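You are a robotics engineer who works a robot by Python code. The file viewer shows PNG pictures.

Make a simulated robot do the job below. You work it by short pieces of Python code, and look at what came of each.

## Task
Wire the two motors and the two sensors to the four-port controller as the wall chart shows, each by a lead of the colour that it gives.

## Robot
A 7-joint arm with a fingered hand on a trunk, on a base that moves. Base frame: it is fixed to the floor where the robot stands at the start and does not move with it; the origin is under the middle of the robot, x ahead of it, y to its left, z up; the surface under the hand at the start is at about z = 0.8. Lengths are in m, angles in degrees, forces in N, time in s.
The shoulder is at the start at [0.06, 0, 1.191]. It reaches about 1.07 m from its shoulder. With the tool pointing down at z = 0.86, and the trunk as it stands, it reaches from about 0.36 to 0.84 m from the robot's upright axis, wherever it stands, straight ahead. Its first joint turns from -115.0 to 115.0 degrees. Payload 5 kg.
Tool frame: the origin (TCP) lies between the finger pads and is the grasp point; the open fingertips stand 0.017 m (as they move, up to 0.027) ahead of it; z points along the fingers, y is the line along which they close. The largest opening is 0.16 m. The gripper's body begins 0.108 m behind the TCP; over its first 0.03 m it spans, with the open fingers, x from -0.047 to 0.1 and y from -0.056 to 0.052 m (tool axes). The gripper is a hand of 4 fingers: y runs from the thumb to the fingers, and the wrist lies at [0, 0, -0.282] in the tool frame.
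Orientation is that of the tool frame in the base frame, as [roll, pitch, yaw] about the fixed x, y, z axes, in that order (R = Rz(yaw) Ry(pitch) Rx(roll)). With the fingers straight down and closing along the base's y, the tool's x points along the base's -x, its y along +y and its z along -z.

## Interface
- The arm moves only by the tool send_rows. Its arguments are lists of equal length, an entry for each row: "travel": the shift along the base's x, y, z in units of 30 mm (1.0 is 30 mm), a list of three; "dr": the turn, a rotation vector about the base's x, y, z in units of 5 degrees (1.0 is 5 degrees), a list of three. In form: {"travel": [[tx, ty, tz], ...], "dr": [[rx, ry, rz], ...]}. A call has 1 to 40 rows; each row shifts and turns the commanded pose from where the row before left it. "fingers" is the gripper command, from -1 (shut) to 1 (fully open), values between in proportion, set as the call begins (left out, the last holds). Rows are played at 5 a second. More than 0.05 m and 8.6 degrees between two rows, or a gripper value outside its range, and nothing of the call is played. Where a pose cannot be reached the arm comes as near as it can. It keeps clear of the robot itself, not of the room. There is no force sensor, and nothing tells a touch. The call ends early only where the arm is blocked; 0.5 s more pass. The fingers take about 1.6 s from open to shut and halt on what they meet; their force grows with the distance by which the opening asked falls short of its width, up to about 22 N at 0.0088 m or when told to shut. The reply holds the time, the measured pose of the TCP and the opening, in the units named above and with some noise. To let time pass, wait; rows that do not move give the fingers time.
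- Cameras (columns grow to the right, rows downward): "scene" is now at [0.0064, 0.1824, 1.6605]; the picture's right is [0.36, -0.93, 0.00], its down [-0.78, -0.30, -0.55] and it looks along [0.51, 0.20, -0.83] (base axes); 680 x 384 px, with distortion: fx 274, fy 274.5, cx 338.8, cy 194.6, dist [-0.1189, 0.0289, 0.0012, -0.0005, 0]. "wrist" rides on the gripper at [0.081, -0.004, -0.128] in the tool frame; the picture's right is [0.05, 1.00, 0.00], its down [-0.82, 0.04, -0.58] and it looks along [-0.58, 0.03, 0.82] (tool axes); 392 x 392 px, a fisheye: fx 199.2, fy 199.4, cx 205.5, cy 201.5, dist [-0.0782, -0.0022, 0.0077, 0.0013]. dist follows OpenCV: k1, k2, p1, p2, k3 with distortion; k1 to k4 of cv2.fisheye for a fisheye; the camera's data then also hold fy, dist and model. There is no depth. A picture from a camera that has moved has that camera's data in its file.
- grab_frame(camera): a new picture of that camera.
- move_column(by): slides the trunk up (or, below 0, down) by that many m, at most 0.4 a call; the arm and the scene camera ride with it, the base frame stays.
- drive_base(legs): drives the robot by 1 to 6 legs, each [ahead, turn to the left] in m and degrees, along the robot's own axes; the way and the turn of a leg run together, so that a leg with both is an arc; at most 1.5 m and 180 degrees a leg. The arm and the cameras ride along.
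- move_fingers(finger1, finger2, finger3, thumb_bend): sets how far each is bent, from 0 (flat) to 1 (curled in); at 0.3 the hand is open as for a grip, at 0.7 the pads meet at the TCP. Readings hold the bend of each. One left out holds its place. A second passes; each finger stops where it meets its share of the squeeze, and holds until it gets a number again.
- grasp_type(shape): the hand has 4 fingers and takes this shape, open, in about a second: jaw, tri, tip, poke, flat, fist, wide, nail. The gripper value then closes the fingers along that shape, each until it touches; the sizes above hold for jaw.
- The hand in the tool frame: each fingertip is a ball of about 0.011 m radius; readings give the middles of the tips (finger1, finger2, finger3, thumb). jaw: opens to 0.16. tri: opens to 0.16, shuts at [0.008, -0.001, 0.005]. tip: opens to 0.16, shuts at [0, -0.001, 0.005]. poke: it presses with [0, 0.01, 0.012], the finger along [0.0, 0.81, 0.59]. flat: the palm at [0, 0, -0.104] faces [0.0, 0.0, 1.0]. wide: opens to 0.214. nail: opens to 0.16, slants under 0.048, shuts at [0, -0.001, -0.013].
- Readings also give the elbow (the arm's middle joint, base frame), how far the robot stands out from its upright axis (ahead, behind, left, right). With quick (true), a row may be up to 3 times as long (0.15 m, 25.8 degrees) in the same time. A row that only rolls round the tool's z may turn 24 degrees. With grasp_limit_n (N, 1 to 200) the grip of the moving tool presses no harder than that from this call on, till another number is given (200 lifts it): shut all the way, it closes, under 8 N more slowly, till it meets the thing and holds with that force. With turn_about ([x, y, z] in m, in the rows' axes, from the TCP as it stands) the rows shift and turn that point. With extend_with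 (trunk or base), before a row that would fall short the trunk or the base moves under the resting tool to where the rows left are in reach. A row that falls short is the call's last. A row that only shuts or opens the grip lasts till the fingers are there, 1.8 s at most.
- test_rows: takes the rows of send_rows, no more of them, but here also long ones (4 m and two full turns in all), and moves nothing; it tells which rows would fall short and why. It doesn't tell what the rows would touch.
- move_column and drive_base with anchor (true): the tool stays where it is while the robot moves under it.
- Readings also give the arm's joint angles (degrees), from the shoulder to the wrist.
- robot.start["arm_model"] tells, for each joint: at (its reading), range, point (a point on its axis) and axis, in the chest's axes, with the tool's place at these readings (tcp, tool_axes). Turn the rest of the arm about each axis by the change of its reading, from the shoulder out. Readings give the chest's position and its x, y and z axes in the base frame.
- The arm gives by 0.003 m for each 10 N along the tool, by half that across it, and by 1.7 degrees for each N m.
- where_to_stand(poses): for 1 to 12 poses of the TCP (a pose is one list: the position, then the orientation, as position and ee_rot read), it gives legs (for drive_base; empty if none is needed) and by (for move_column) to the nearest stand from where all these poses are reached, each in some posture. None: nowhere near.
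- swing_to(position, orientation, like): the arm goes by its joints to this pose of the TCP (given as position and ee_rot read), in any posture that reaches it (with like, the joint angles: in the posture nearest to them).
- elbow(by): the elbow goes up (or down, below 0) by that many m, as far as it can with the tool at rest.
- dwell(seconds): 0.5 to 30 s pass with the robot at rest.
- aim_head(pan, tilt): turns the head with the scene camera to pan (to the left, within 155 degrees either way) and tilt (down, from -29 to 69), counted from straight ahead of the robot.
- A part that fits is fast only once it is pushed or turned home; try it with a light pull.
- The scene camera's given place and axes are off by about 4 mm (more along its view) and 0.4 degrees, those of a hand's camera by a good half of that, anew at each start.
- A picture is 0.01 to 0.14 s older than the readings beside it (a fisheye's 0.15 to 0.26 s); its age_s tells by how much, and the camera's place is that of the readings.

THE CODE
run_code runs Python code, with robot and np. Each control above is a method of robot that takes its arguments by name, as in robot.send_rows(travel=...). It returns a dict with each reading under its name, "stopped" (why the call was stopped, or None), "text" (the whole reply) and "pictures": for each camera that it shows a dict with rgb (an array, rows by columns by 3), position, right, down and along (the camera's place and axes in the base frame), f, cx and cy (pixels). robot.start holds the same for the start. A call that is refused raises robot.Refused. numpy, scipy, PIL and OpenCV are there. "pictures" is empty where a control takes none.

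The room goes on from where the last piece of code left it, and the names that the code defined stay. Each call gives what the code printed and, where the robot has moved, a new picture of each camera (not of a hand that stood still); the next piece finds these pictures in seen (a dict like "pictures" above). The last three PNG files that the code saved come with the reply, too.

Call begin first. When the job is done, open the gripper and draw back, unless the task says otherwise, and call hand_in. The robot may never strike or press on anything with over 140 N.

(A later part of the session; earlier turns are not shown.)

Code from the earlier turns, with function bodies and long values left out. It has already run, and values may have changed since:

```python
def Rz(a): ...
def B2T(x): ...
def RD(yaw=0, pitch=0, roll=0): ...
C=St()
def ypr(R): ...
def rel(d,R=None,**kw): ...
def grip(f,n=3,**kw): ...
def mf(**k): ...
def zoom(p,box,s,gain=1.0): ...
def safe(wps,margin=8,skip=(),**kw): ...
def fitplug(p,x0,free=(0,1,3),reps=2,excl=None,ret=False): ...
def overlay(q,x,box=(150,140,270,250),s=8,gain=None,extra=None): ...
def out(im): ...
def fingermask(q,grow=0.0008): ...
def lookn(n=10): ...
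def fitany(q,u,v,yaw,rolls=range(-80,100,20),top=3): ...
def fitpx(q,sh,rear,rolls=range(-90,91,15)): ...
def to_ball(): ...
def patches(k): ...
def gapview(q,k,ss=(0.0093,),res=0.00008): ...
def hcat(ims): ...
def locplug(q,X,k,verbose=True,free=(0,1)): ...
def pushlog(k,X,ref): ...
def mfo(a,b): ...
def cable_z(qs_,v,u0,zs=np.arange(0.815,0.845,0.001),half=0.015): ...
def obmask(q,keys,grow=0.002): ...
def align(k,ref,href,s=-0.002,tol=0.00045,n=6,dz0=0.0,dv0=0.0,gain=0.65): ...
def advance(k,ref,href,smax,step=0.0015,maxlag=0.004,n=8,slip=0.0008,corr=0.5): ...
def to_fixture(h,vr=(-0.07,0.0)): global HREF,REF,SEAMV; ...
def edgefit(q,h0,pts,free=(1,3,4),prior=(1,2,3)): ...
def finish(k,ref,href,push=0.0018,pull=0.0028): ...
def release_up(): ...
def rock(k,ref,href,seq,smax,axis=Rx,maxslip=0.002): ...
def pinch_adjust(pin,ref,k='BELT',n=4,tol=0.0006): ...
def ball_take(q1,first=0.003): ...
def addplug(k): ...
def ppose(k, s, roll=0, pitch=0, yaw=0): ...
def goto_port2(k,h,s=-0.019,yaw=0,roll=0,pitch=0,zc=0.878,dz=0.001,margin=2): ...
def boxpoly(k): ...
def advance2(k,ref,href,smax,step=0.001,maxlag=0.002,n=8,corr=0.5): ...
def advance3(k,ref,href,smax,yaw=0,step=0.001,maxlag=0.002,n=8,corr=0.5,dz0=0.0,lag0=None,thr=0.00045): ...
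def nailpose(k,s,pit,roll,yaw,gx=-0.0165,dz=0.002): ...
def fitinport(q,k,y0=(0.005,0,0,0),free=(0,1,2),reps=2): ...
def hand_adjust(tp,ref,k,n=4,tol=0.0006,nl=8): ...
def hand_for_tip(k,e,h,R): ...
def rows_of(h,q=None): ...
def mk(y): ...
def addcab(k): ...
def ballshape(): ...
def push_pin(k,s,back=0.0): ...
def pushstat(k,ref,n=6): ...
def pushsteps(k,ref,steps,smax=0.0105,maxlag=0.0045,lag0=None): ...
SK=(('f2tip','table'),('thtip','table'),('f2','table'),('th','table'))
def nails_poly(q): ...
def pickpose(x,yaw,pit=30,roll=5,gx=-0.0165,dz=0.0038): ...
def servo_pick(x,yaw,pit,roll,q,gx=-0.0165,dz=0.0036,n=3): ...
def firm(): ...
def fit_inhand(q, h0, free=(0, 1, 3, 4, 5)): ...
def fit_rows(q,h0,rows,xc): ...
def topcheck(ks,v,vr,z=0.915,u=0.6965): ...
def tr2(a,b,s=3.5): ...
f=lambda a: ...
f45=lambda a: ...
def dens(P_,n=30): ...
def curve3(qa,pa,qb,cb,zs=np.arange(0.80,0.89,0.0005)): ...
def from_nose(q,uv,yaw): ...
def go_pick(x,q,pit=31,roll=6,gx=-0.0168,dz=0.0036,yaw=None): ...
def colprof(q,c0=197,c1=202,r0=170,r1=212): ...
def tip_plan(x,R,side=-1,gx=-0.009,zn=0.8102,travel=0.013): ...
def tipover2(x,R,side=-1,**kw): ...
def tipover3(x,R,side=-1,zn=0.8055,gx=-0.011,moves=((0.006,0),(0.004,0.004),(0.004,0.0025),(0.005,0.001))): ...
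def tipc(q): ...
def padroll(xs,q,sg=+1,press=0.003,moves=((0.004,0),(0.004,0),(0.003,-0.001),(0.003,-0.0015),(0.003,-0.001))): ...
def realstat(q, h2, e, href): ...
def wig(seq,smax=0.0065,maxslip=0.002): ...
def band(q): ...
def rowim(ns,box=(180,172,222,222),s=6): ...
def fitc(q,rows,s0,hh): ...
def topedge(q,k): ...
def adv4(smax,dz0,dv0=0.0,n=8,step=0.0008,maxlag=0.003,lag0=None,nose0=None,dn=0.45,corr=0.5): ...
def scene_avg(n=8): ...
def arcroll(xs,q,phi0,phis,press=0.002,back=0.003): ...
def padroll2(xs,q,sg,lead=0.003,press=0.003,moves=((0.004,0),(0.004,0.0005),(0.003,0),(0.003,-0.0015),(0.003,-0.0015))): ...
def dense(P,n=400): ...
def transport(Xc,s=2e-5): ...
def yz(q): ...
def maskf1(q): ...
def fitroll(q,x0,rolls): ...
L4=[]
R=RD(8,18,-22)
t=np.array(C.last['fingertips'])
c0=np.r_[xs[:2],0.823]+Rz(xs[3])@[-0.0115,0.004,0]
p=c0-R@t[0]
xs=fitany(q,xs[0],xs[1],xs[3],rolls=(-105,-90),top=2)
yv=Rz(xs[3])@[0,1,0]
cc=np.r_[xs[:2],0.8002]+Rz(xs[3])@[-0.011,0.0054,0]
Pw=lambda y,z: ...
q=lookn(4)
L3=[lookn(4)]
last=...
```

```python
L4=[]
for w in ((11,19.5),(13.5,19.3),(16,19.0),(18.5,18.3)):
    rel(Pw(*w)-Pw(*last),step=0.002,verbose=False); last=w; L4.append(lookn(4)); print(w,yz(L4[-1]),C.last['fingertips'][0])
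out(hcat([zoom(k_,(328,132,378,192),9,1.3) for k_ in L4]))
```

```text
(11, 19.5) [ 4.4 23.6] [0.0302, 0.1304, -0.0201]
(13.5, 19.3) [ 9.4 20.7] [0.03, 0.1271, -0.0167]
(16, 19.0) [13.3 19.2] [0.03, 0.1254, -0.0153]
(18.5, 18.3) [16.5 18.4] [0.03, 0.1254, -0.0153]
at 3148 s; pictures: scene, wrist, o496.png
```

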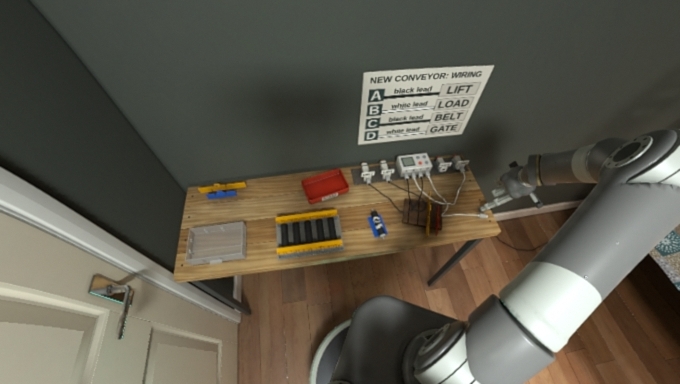

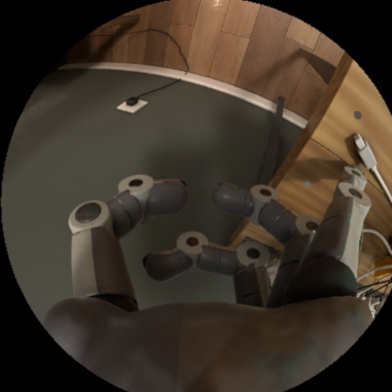

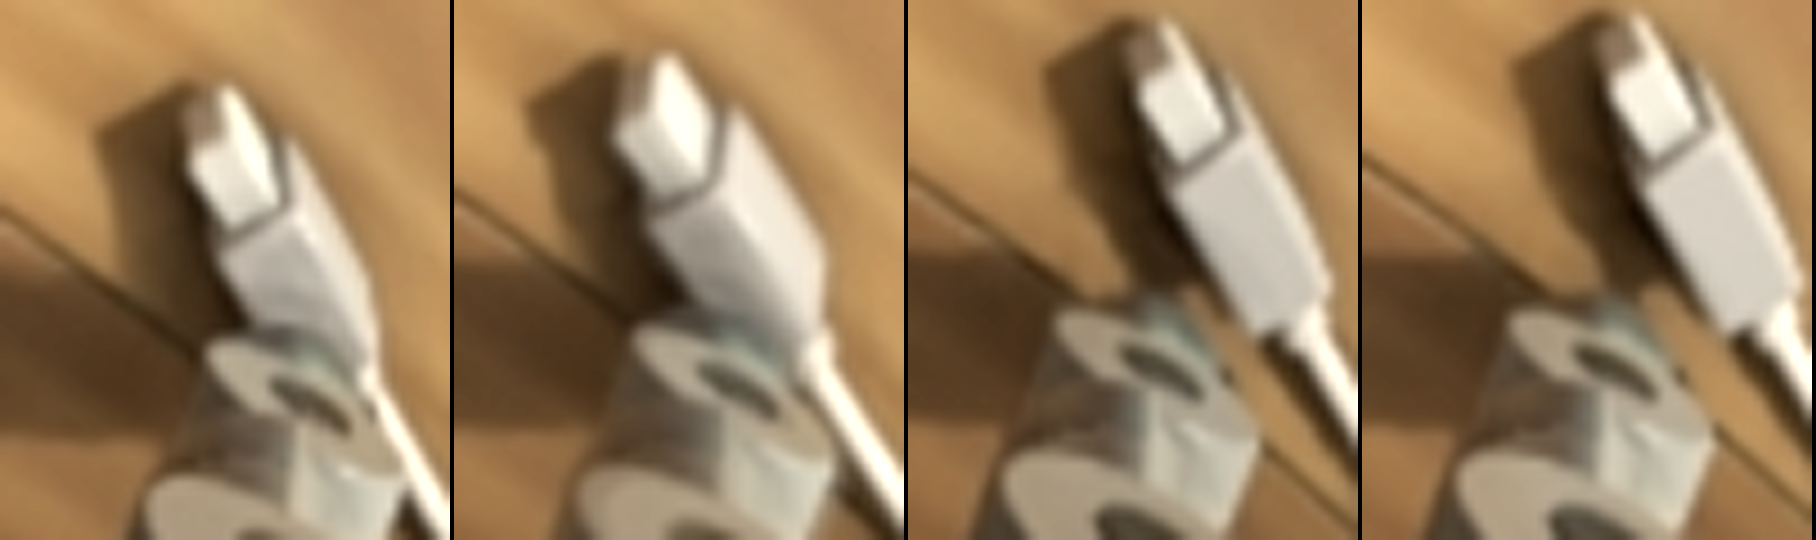

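```python
rel([0,0,0.022],step=0.003,verbose=False); q=lookn(6)
xs=fitany(q,0.468,-0.442,-109,rolls=(-105,-90),top=2)
yv=Rz(xs[3])@[0,-1,0]; cc=np.r_[xs[:2],0.8002]+Rz(xs[3])@[-0.011,-0.0054,0]
rel(Pw(-2,36)-tipc(q),step=0.006,verbose=False); q=lookn(4)
rel(Pw(-2,26)-tipc(q),step=0.003,verbose=False); q=lookn(4); print(yz(q))
rel(Pw(-2,20)-tipc(q),step=0.002,verbose=False); L3=[lookn(4)]; last=(-2,20); print(yz(L3[-1]))
for w in ((2,20.3),(5.5,20.3),(8,20.3)):
    rel(Pw(*w)-Pw(*last),step=0.002,verbose=False); last=w; L3.append(lookn(4)); print(w,yz(L3[-1]),C.last['fingertips'][0])
out(hcat([zoom(k_,(320,135,365,190),9,1.3) for k_ in L3]))
```

```text
9.0 [   0.4669   -0.4449    0.8065 -108.1727    0.      -90.    ]
10.9 [   0.4662   -0.4451    0.8077 -108.9059    0.     -105.    ]
[-1.5 26.1]
[-0.5 21.5]
(2, 20.3) [ 3.3 22.4] [0.03, 0.1254, -0.0153]
(5.5, 20.3) [ 6.2 20.4] [0.0293, 0.1265, -0.0155]
(8, 20.3) [ 8.2 21.2] [0.0293, 0.1265, -0.0155]
at 3160 s; pictures: scene, wrist, o497.png
```

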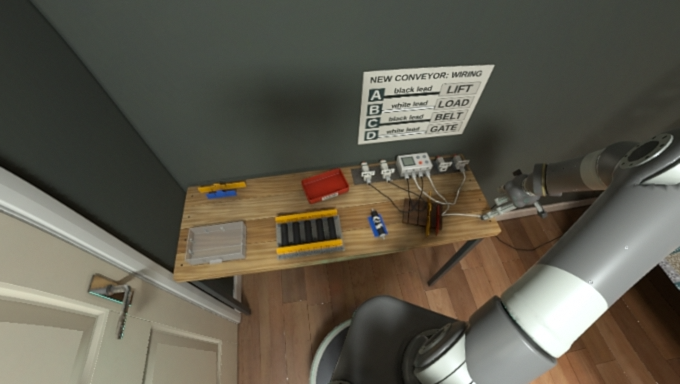

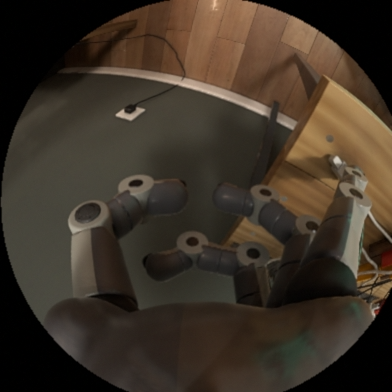

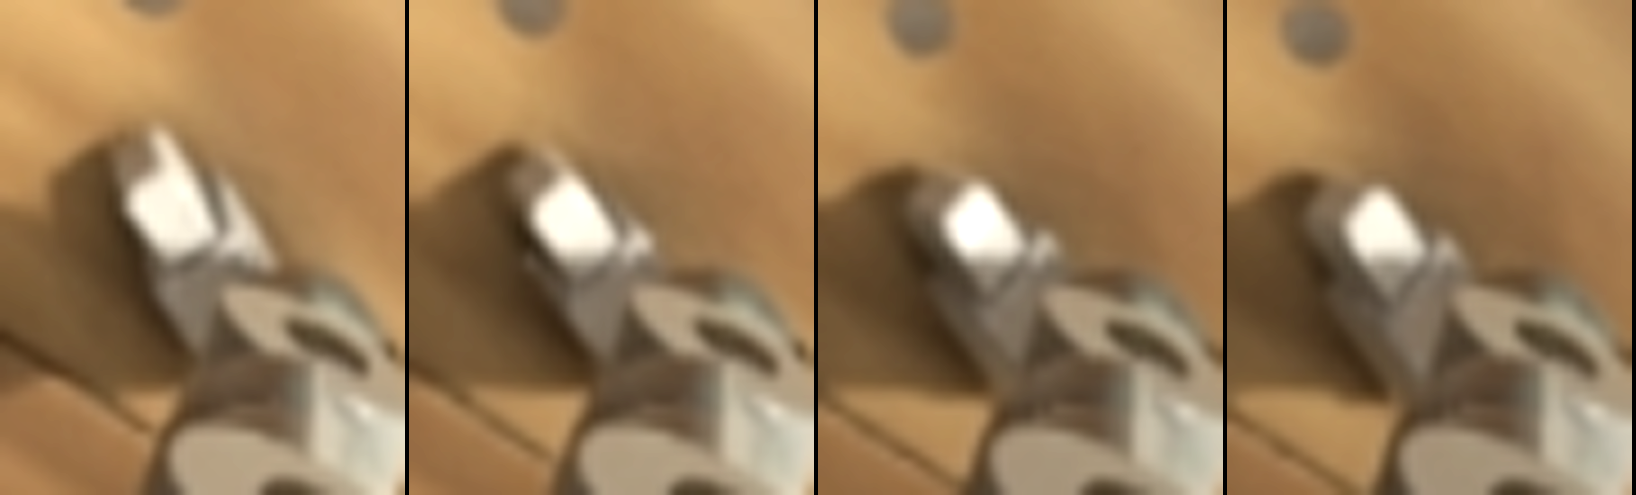

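```python
rel(yv*0.0015,step=0.002,verbose=False); a=lookn(3); print(yz(a))
rel(yv*0.018+[0,0,0.0008],step=0.03,verbose=False); b=lookn(3); print(yz(b))
rel([0,0,0.02]-yv*0.0,step=0.005,verbose=False); rel(-yv*0.015+[0,0,0.004],step=0.006,verbose=False); q=lookn(6)
xs2=fitany(q,xs[0]-0.008,xs[1]+0.003,-109,rolls=(-90,-60,-30,0),top=3)
out(hcat([zoom(k_,(310,120,365,200),8,1.2) for k_ in (a,b,q)]))
```

```text
[ 9.2 21.6]
[26.7 21.3]
8.1 [   0.451    -0.4438    0.8056 -107.9557    0.        0.    ]
10.2 [   0.4537   -0.4431    0.8084 -101.7204    0.      -60.    ]
16.0 [   0.4552   -0.4421    0.808  -112.8967    0.      -30.    ]
at 3165 s; pictures: scene, wrist, o498.png
```

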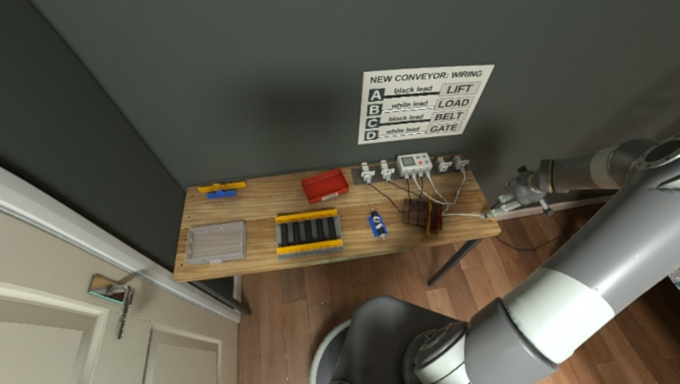

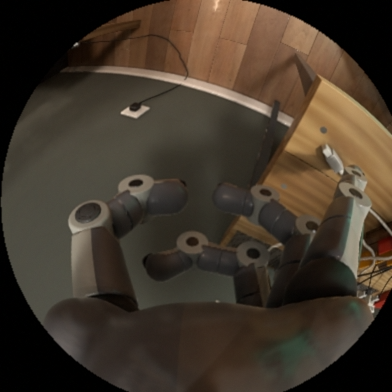

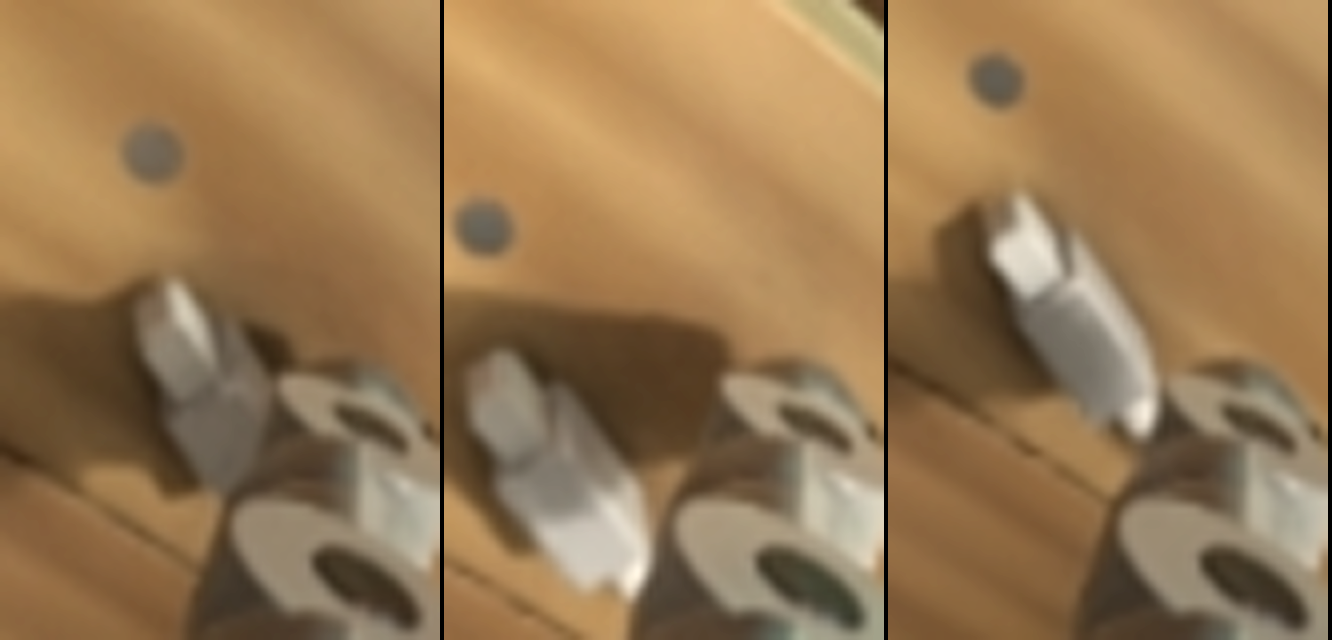

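```python
xs=fitany(q,0.4625,-0.4435,-109,rolls=(-90,),top=1)
def stroke(xs,q,sg,z0=20.3,L=0.028,dz=0.002,lead=-2.5):
    global yv,cc
    yv=Rz(xs[3])@[0,sg,0]; cc=np.r_[xs[:2],0.8002]+Rz(xs[3])@[-0.011,sg*0.0054,0]
    rel(Pw(lead,36)-tipc(q),step=0.006,verbose=False); q=lookn(4)
    rel(Pw(lead,26)-tipc(q),step=0.003,verbose=False); q=lookn(4); print(yz(q))
    rel(Pw(lead,z0)-tipc(q),step=0.002,verbose=False); a=lookn(4); print(yz(a))
    rel(yv*L+[0,0,dz],step=0.045,verbose=False); b=lookn(3); print(yz(b))
    rel([0,0,0.02],step=0.005,verbose=False); rel(-yv*0.017+[0,0,0.006],step=0.006,verbose=False); q=lookn(6)
    out(hcat([zoom(k_,(305,115,375,200),8,1.2) for k_ in (a,b,q)])); return q
q=stroke(xs,q,-1)
```

```text
10.5 [   0.4658   -0.4451    0.8065 -111.0364    0.      -90.    ]
[-1.2 25.6]
[-2.5 21.7]
[24.3 22.7]
at 3173 s; pictures: scene, wrist, o499.png
```

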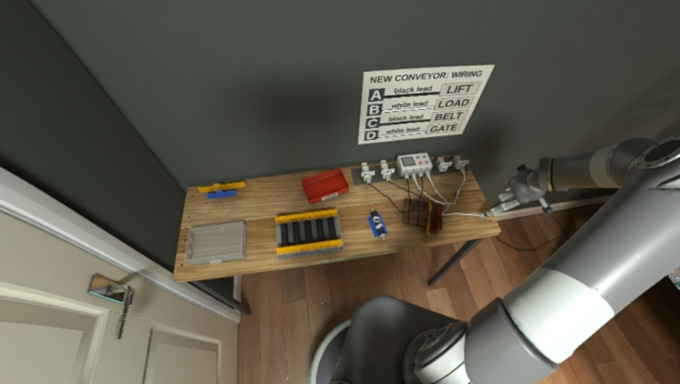

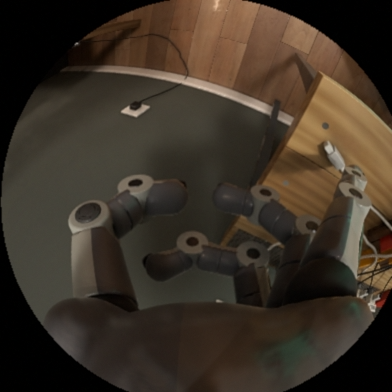

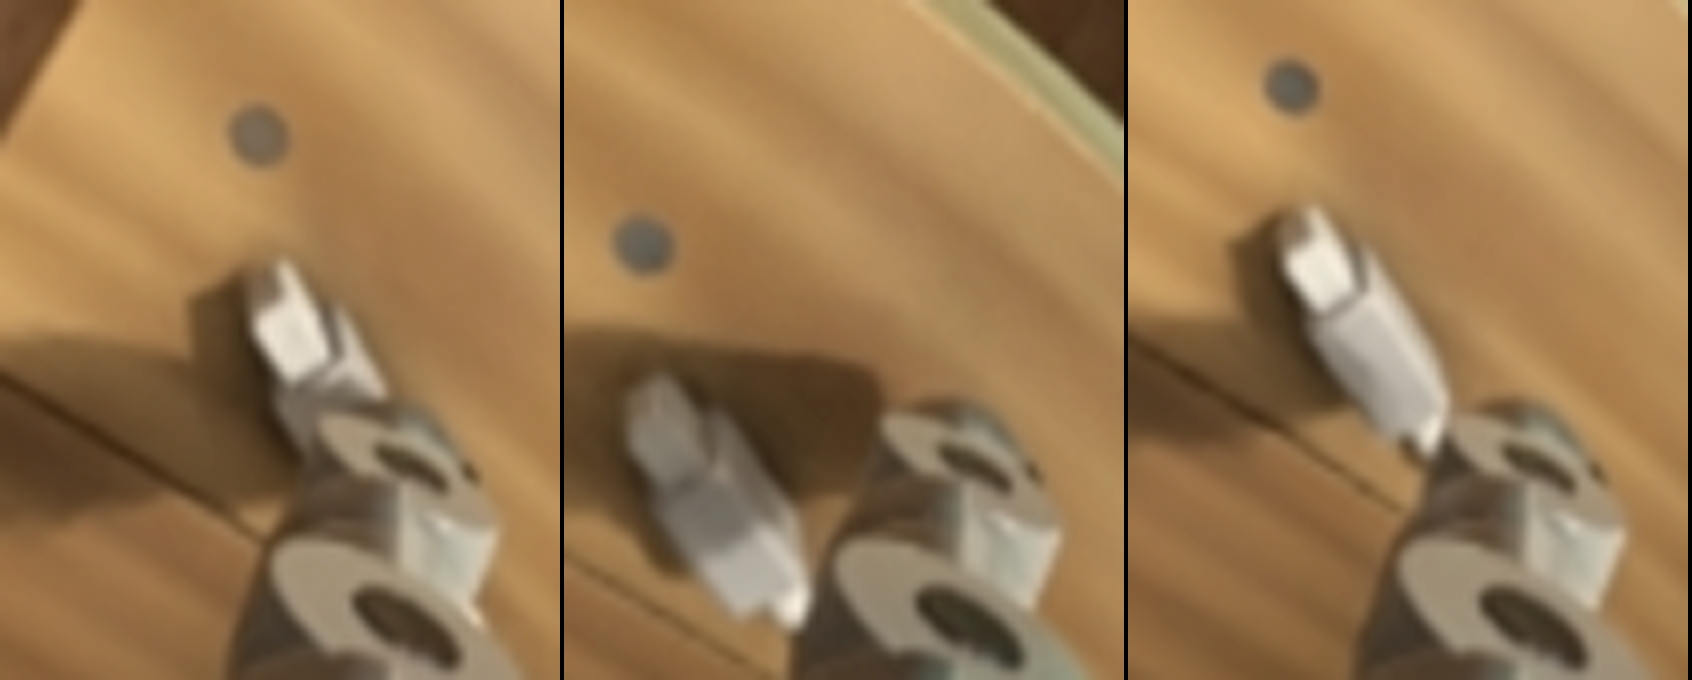

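```python
xs=fitany(q,0.465,-0.445,-110,rolls=(-90,),top=1)
sg=-1; yv=Rz(xs[3])@[0,sg,0]; cc=np.r_[xs[:2],0.8002]+Rz(xs[3])@[-0.012,sg*0.0054,0]
rel(Pw(-27,34)-tipc(q),step=0.008,verbose=False); q=lookn(4)
rel(Pw(-26,14)-tipc(q),step=0.004,verbose=False); q=lookn(4); print(yz(q))
rel(Pw(-22,11.5)-tipc(q),step=0.002,verbose=False); L3=[lookn(4)]; last=(-22,11.5); print(yz(L3[-1]))
for w in ((-19.5,11.8),(-17.5,14),(-15.5,16),(-13,17.4),(-10,18)):
    rel(Pw(*w)-Pw(*last),step=0.002,verbose=False); last=w; L3.append(lookn(4)); print(w,yz(L3[-1]),C.last['fingertips'][0])
out(hcat([zoom(k_,(338,132,383,187),7,1.3) for k_ in L3]))
```

```text
10.3 [   0.4661   -0.4442    0.8065 -111.6428    0.      -90.    ]
[-26.4  15.1]
[-23.1  11.4]
(-19.5, 11.8) [-21.3  11.9] [0.0301, 0.1247, -0.0147]
(-17.5, 14) [-18.8  13.4] [0.0301, 0.1247, -0.0147]
(-15.5, 16) [-16.8  17. ] [0.0301, 0.1247, -0.0147]
(-13, 17.4) [-14.2  17.5] [0.0301, 0.1247, -0.0147]
(-10, 18) [-10.7  17.9] [0.0301, 0.1247, -0.0147]
at 3185 s; pictures: scene, wrist, o500.png
```

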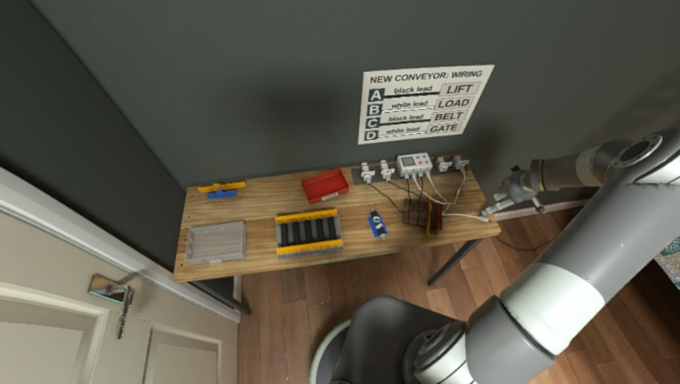

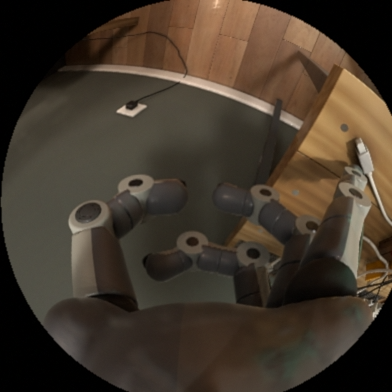

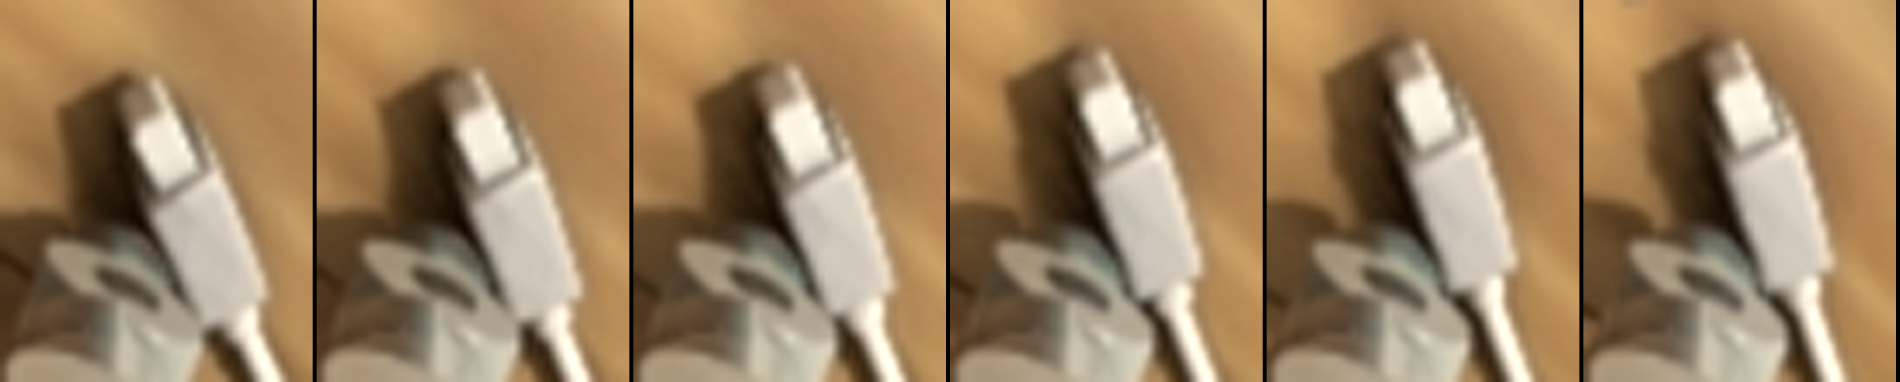

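```python
rel(-yv*0.004+[0,0,0.001],step=0.002,verbose=False); rel([0,0,0.022],step=0.004,verbose=False); rel(yv*0.012,step=0.006,verbose=False); q=lookn(6)
xs=fitany(q,0.456,-0.441,-112,rolls=(-90,),top=1); a0=overlay(q,xs,box=(310,110,392,200),s=6)
sg=1; yv=Rz(xs[3])@[0,sg,0]; cc=np.r_[xs[:2],0.8002]+Rz(xs[3])@[-0.012,sg*0.0054,0]
rel(Pw(-28,34)-tipc(q),step=0.008,verbose=False); q=lookn(4)
rel(Pw(-27,14)-tipc(q),step=0.004,verbose=False); q=lookn(4); print(yz(q))
rel(Pw(-22,11.5)-tipc(q),step=0.002,verbose=False); L3=[lookn(4)]; last=(-22,11.5); print(yz(L3[-1]))
for w in ((-19.5,11.8),(-17.5,14),(-15.5,16),(-13,17.4),(-10,18)):
    rel(Pw(*w)-Pw(*last),step=0.002,verbose=False); last=w; L3.append(lookn(4)); print(w,yz(L3[-1]),C.last['fingertips'][0])
out(a0); out(hcat([zoom(k_,(310,150,355,205),7,1.4) for k_ in L3]))
```

```text
9.4 [   0.4525   -0.4375    0.8065 -119.6916    0.      -90.    ]
[-28.6  14.1]
[-23.2  10.9]
(-19.5, 11.8) [-20.   10.6] [0.0301, 0.1247, -0.0147]
(-17.5, 14) [-16.9  12.7] [0.0301, 0.1247, -0.0147]
(-15.5, 16) [-14.   14.9] [0.0301, 0.1247, -0.0147]
(-13, 17.4) [-13.2  16.1] [0.0301, 0.1247, -0.0147]
(-10, 18) [-9.4 17.1] [0.0301, 0.1247, -0.0147]
at 3201 s; pictures: scene, wrist, o501.png, o502.png
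```

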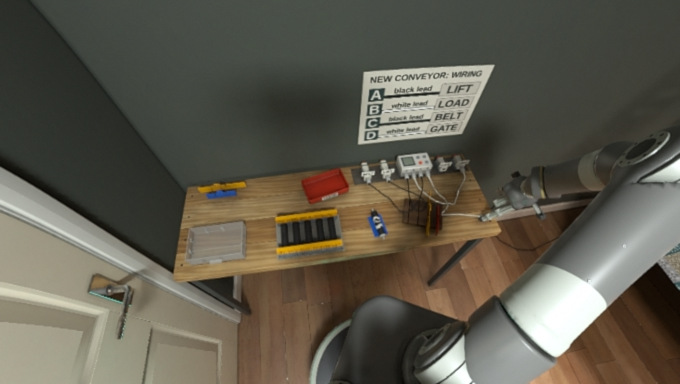

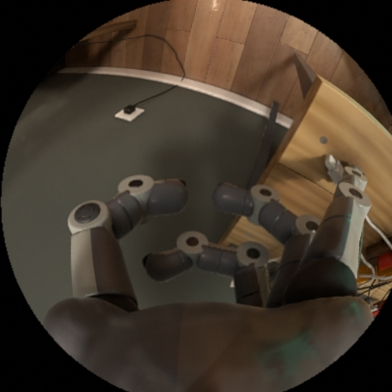

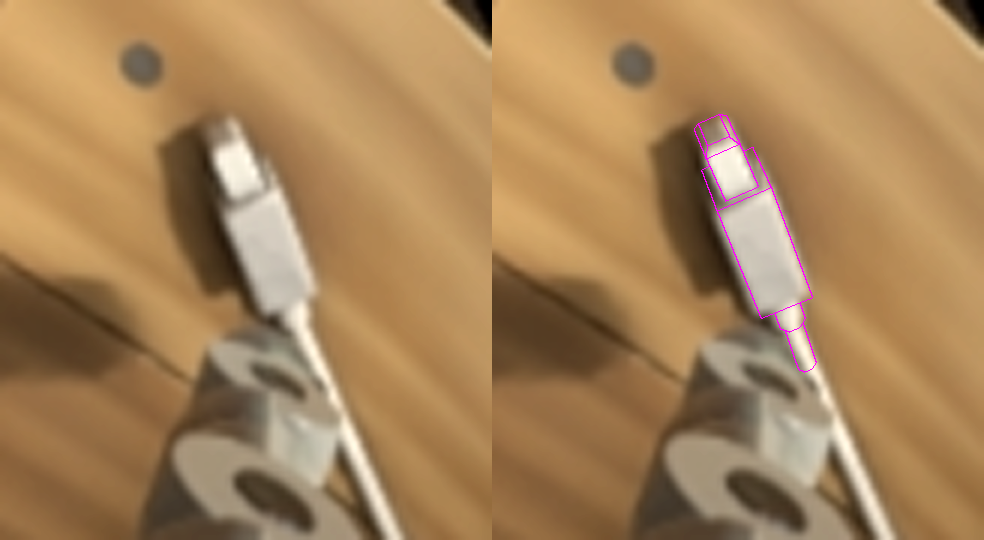

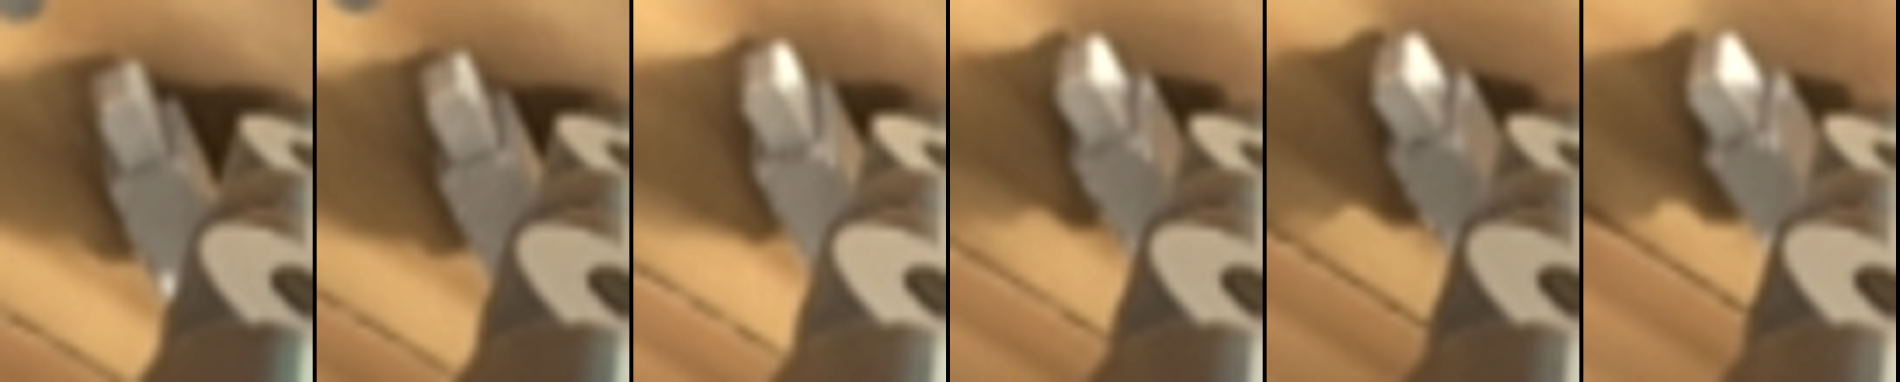

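```python
L4=[]
for w in ((-8,19),(-6,19.8),(-4,20.4),(-2,20.8),(0,21)):
    rel(Pw(*w)-Pw(*last),step=0.002,verbose=False); last=w; L4.append(lookn(4)); print(w,yz(L4[-1]),C.last['fingertips'][0])
out(hcat([zoom(k_,(312,145,357,200),8,1.4) for k_ in L4]))
```

```text
(-8, 19) [-7.1 17.5] [0.0301, 0.1247, -0.0147]
(-6, 19.8) [-5.9 19.2] [0.0301, 0.1247, -0.0147]
(-4, 20.4) [-4.  19.9] [0.0301, 0.1247, -0.0147]
(-2, 20.8) [-1.2 20.8] [0.0301, 0.1247, -0.0147]
(0, 21) [ 1.8 20.5] [0.0301, 0.1247, -0.0147]
at 3208 s; pictures: scene, wrist, o503.png
```

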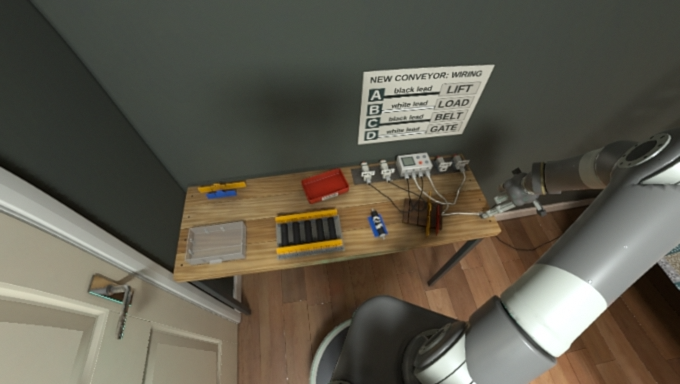

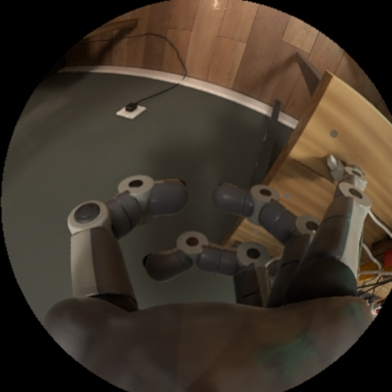

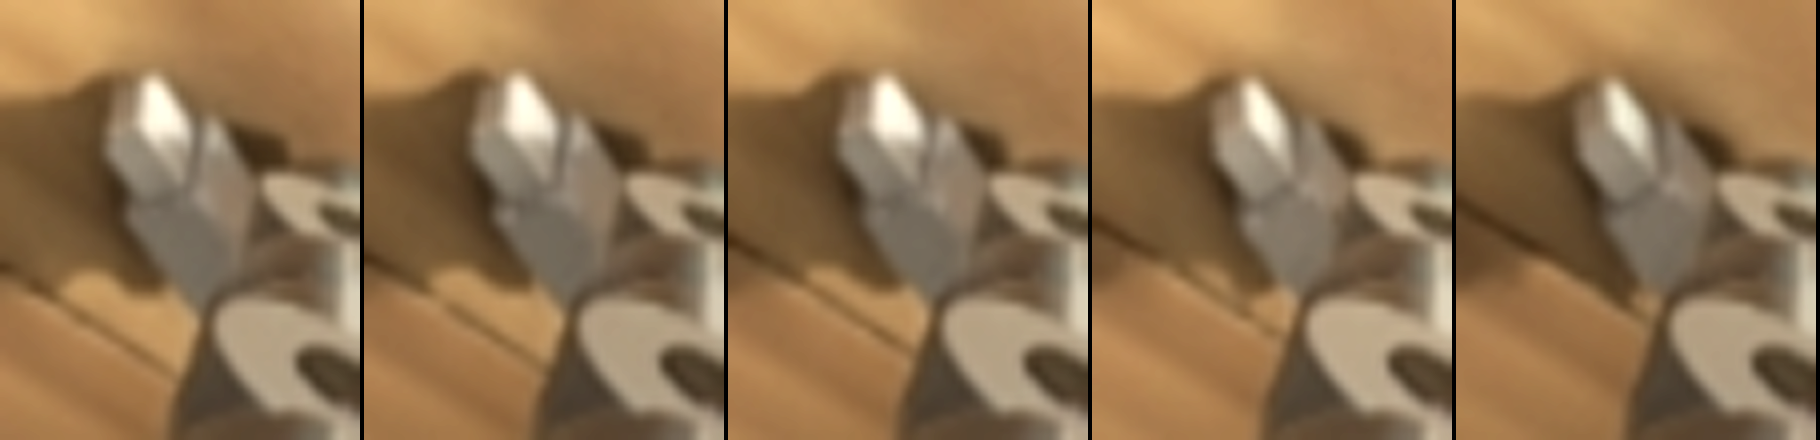

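```python
rel(-yv*0.002+[0,0,0.025],step=0.004,verbose=False)
safe([(B2T(C.p)+[-0.02,0.01,0.04],RD(-15,12,-15),0.015),([0.47,-0.49,0.95],RD(-60,0,0),0.015),([0.45,-0.47,0.94],RD(-105,0,0),0.015)],margin=10,dstep=6)
C.last=robot.grasp_type(shape='nail'); grip(-0.79,8,grasp_limit_n=5)
safe([([0.452,-0.47,0.86],RD(-112,0,0),0.012)],margin=10)
q=lookn(10); out(zoom(q,(130,40,290,220),6,1.1))
xs=fitany(q,0.468,-0.443,-112,rolls=(-105,-90),top=2)
```

```text
clear [(45.0, 'f1', 'table'), (87.0, 'f2', 'table')]
t 3214.5 uvz [ 0.4486 -0.4657  0.9421] ypr [-104.9    0.2    0.8] cmd [ 0.45 -0.47  0.94] w 0.1343 J [15.7, 39.1, -3.0, 94.8, -10.8, 53.1, -49.2] stop None
f -0.79 w 0.0169 bend [0.01, 0.71, 0.03, 0.56] tips [[0.0298, 0.1243, -0.0151], [-0.0003, 0.0191, -0.0115], [-0.0299, 0.1215, -0.0131], [-0.0002, -0.023, -0.0141]] 
clear [(57.0, 'f2tip', 'table'), (57.6, 'thtip', 'table')]
t 3221.8 uvz [ 0.4508 -0.4662  0.8601] ypr [-112.2   -0.1    0.6] cmd [ 0.452 -0.47   0.86 ] w 0.0169 J [14.9, 47.4, -3.9, 94.0, -6.5, 44.5, -41.0] stop None
7.9 [   0.4723   -0.4445    0.8065 -108.0994    0.      -90.    ]
12.2 [   0.4718   -0.4442    0.8077 -108.9795    0.     -105.    ]
at 3222 s; pictures: scene, wrist, o504.png
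```

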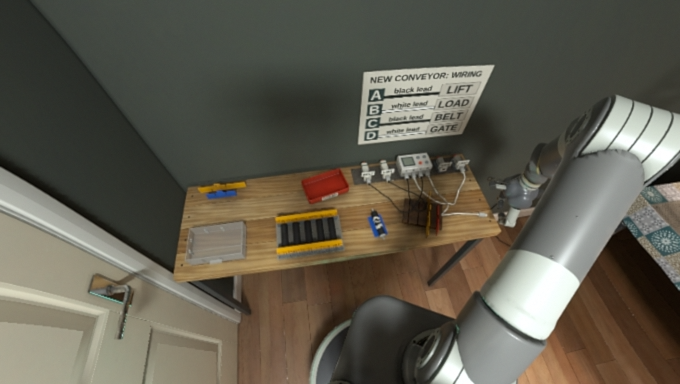

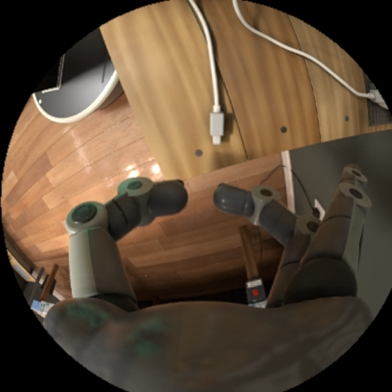

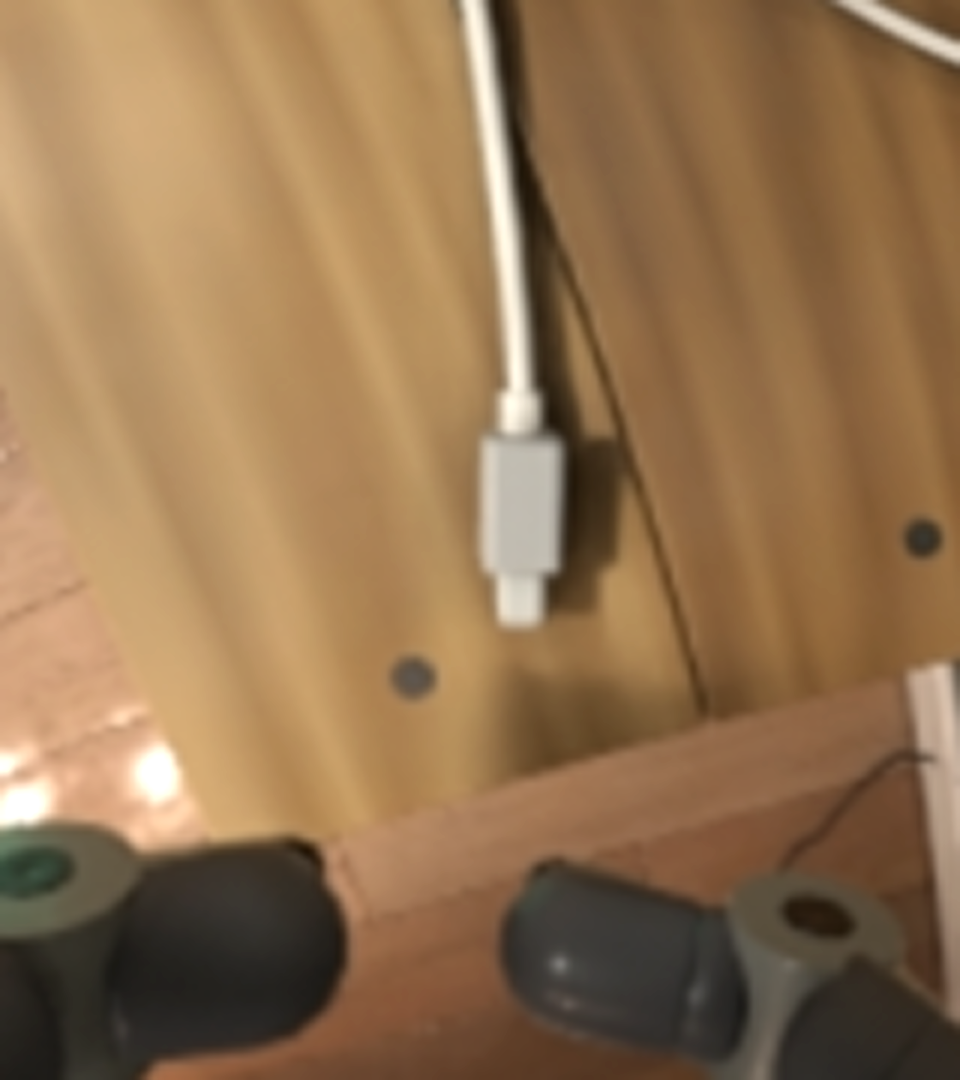

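```python
def uppick(xs,yaw,roll=3,dz=0.0028):
    p,R=pickpose(xs,yaw,0,roll,gx=-0.010,dz=dz)
    safe([(p+[0.001,-0.003,0.02],R,0.012)],margin=5,skip=SK); q=lookn(5)
    x,rms,fv=fitplug(q,xs,free=(0,1),excl=fingermask(q)); p,R=pickpose(x,yaw,0,roll,gx=-0.010,dz=dz); print(x,rms)
    rel(p+[0,0,0.007]-q['hand'][0],step=0.004,verbose=False); q=lookn(3)
    rel((p-q['hand'][0]),step=0.002,verbose=False); q=lookn(4); print(np.round((q['hand'][0]-p)*1e3,1)); a1=zoom(q,(160,140,245,230),6,1.3)
    grip(-1,6,grasp_limit_n=5); a2=zoom(lookn(3),(160,140,245,230),6,1.3)
    rel([0,0,0.012],step=0.003,verbose=False); grip(-1,4,grasp_limit_n=12); mf(finger1=0.0,finger3=0.0); a3=zoom(lookn(3),(160,140,245,230),6,1.3)
    out(hcat([a1,a2,a3]))
uppick(xs,-110)
```

```text
clear [(28.2, 'f1', 'cabLOAD'), (36.1, 'f1', 'cb6')]
t 3223.7 uvz [ 0.4749 -0.4354  0.8296] ypr [-109.7   -0.1    3.5] cmd [ 0.4772 -0.4383  0.8284] w 0.0169 J [13.2, 49.0, -1.8, 97.0, -3.7, 36.0, -38.5] stop None
[   0.4721   -0.4448    0.8065 -108.0994    0.      -90.    ] 9.489915481735911
[1.8 0.5 0.6]
f -1 w 0.0033 bend [0.2, 0.74, 0.12, 0.6] tips [[0.03, 0.1026, 0.0012], [0.0, 0.012, -0.0111], [-0.0309, 0.1105, -0.0043], [0.0, -0.0159, -0.0136]] 
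f -1 w 0.0024 bend [0.27, 0.74, 0.26, 0.6] tips [[0.0298, 0.0934, 0.0039], [0.0, 0.012, -0.0111], [-0.0298, 0.0967, 0.0033], [-0.0001, -0.017, -0.0131]] 
{'finger1': 0.0, 'finger3': 0.0} w 0.1164 bend [0.13, 0.74, 0.12, 0.6] tips [[0.0302, 0.113, -0.0059], [0.0, 0.012, -0.0111], [-0.0303, 0.1127, -0.0061], [-0.0001, -0.017, -0.0131]]
at 3234 s; pictures: scene, wrist, o505.png
```

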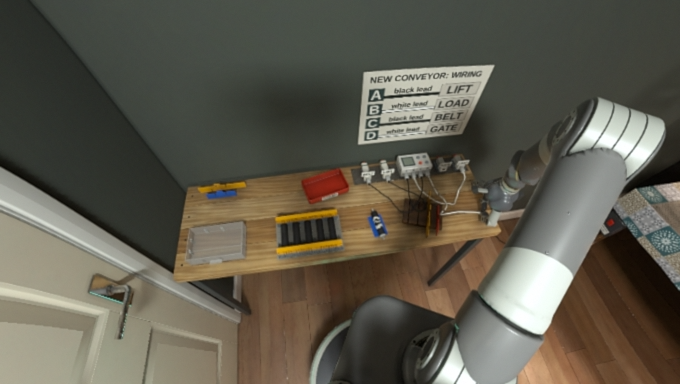

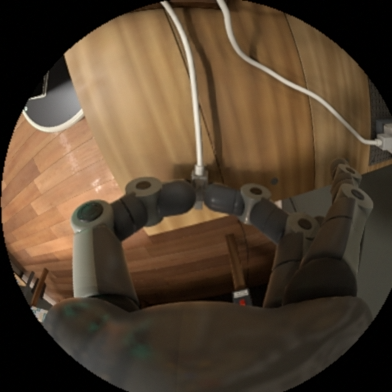

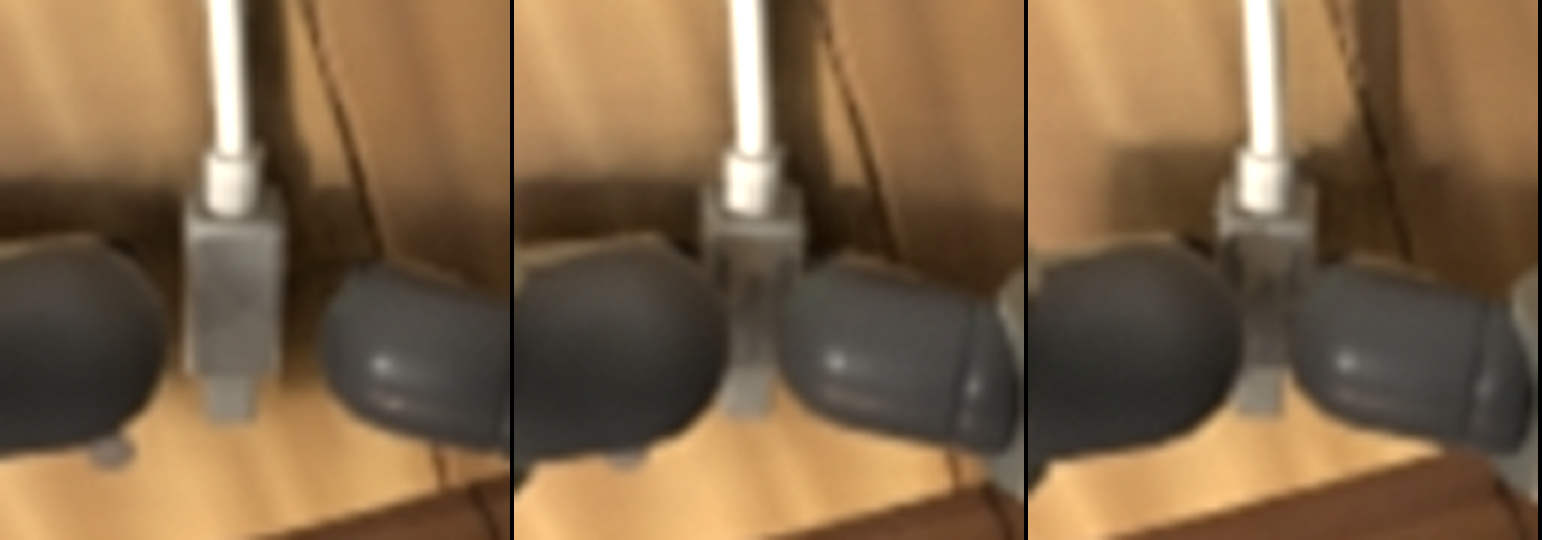

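```python
def putdown(P_,yaw,roll=3,z=0.8088):
    R=RD(yaw,0,roll)
    safe([([P_[0],P_[1],0.822],R,0.005),([P_[0],P_[1],0.812],R,0.003)],margin=4,dstep=4,skip=SK); q=lookn(3)
    rel([0,0,z-q['hand'][0][2]],step=0.002,verbose=False); q=lookn(3); print(q['hand'][0]); a1=zoom(q,(160,140,245,230),5,1.3)
    sc=zoom(scene_avg(4),(390,145,510,245),8,1.2)
    grip(-0.85,5,grasp_limit_n=5); a2=zoom(lookn(3),(160,140,245,230),5,1.3)
    grip(-0.7,3); a3=zoom(lookn(3),(160,140,245,230),5,1.3)
    rel([0,0,0.02],step=0.004,verbose=False); q=lookn(6); a4=zoom(q,(160,140,245,230),5,1.3)
    out(sc); out(hcat([a1,a2,a3,a4])); return q
q=putdown((0.428,-0.461),-118)
```

```text
clear [(15.2, 'f1', 'table'), (33.7, 'f3', 'table')]
t 3237.7 uvz [ 0.4265 -0.4567  0.8135] ypr [-117.7   -0.2    3.8] cmd [ 0.428 -0.461  0.812] w 0.1189 J [17.7, 49.3, -2.4, 100.4, -0.4, 31.4, -36.3] stop None
[ 0.4281 -0.4576  0.8086]
f -0.85 w 0.0117 bend [0.02, 0.72, 0.02, 0.58] tips [[0.0303, 0.1243, -0.0136], [-0.0005, 0.0174, -0.011], [-0.0301, 0.1241, -0.0155], [0.0, -0.019, -0.0141]] 
f -0.7 w 0.0221 bend [0.02, 0.69, 0.02, 0.55] tips [[0.0301, 0.1246, -0.0151], [0.0005, 0.023, -0.0102], [-0.0301, 0.1241, -0.0155], [0.0003, -0.0243, -0.0142]]
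at 3245 s; pictures: scene, wrist, o506.png, o507.png
```

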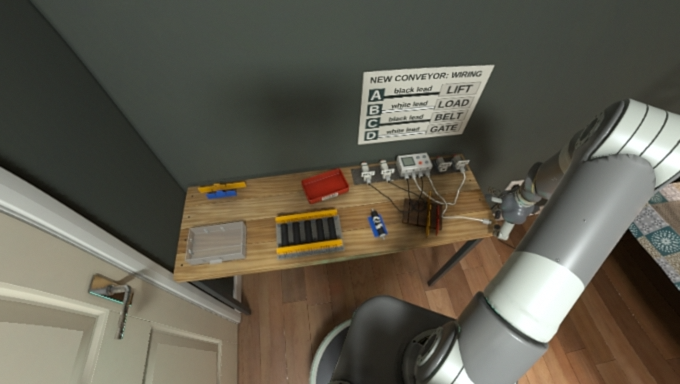

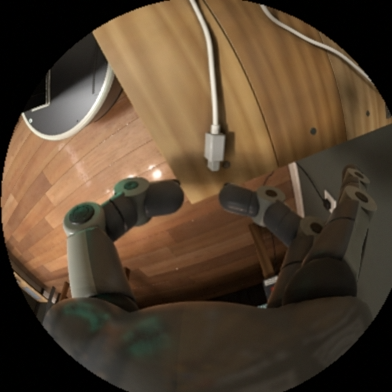

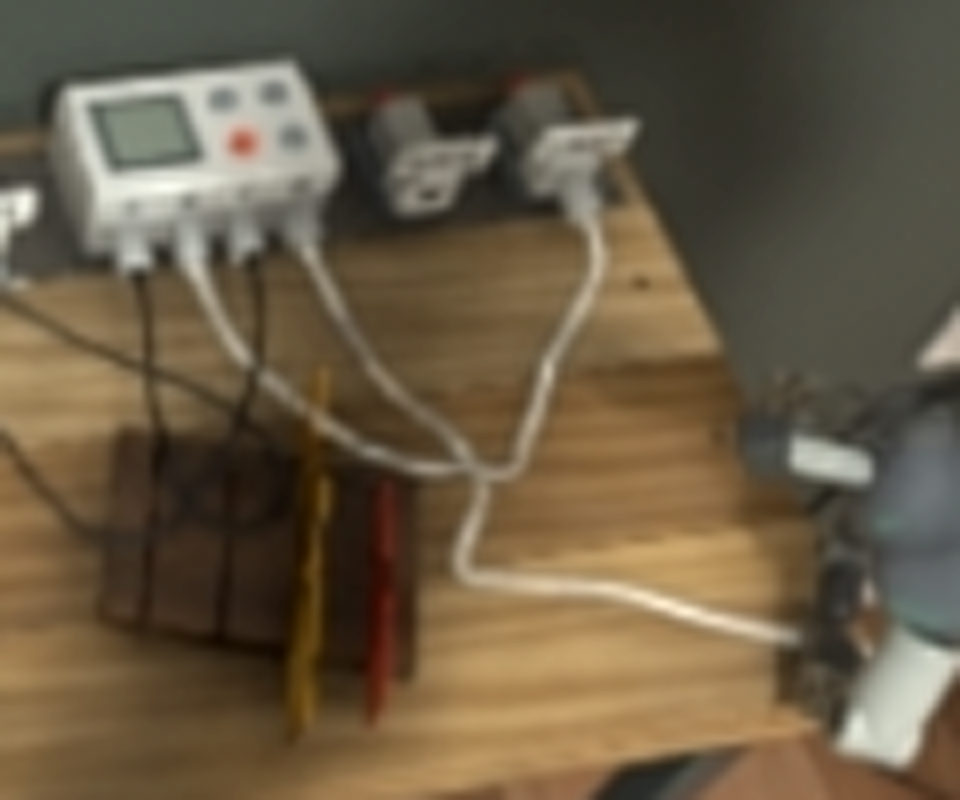

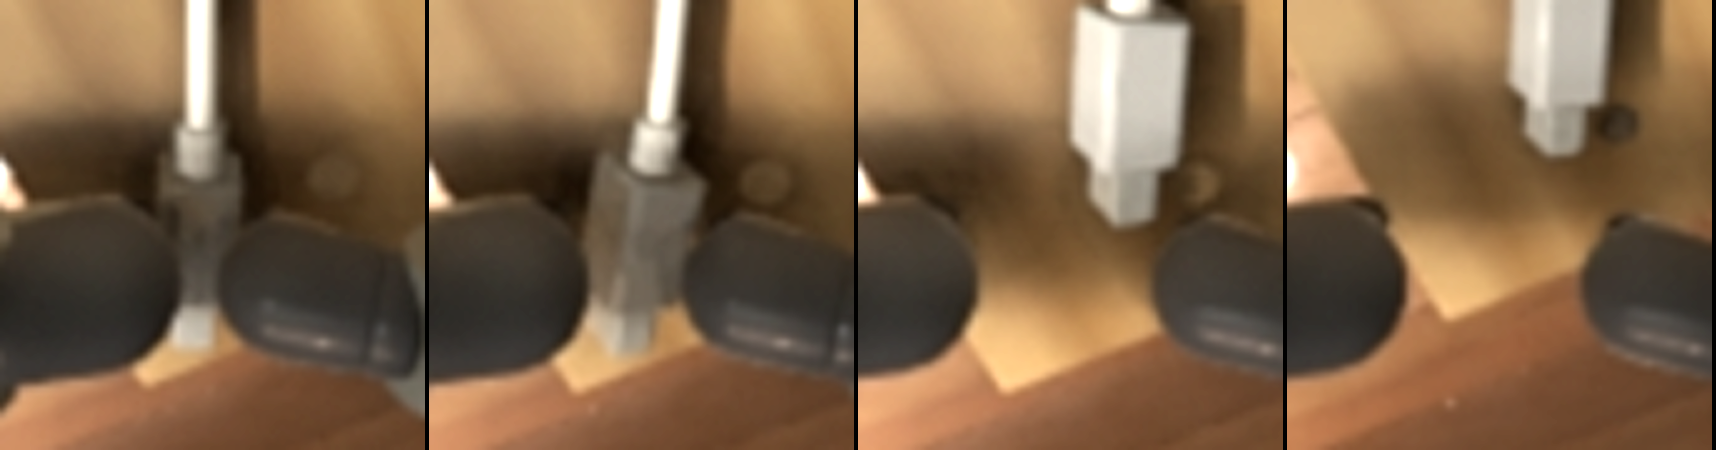

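```python
xs=fitpx(q,(215,160),(215,135),rolls=(-150,-140,-130,-120,-110,-100))
out(overlay(q,xs,box=(185,115,245,180),s=12)); print(ypr(q['hand'][1]))
```

```text
9.2 [   0.4426   -0.4464    0.808  -115.8549    0.     -110.    ]
10.2 [   0.4425   -0.4463    0.8084 -115.9601    0.     -120.    ]
10.3 [   0.4428   -0.4466    0.8073 -115.2287    0.     -100.    ]
[-117.6072   -0.1926    3.8463]
at 3245 s; pictures: o508.png
```

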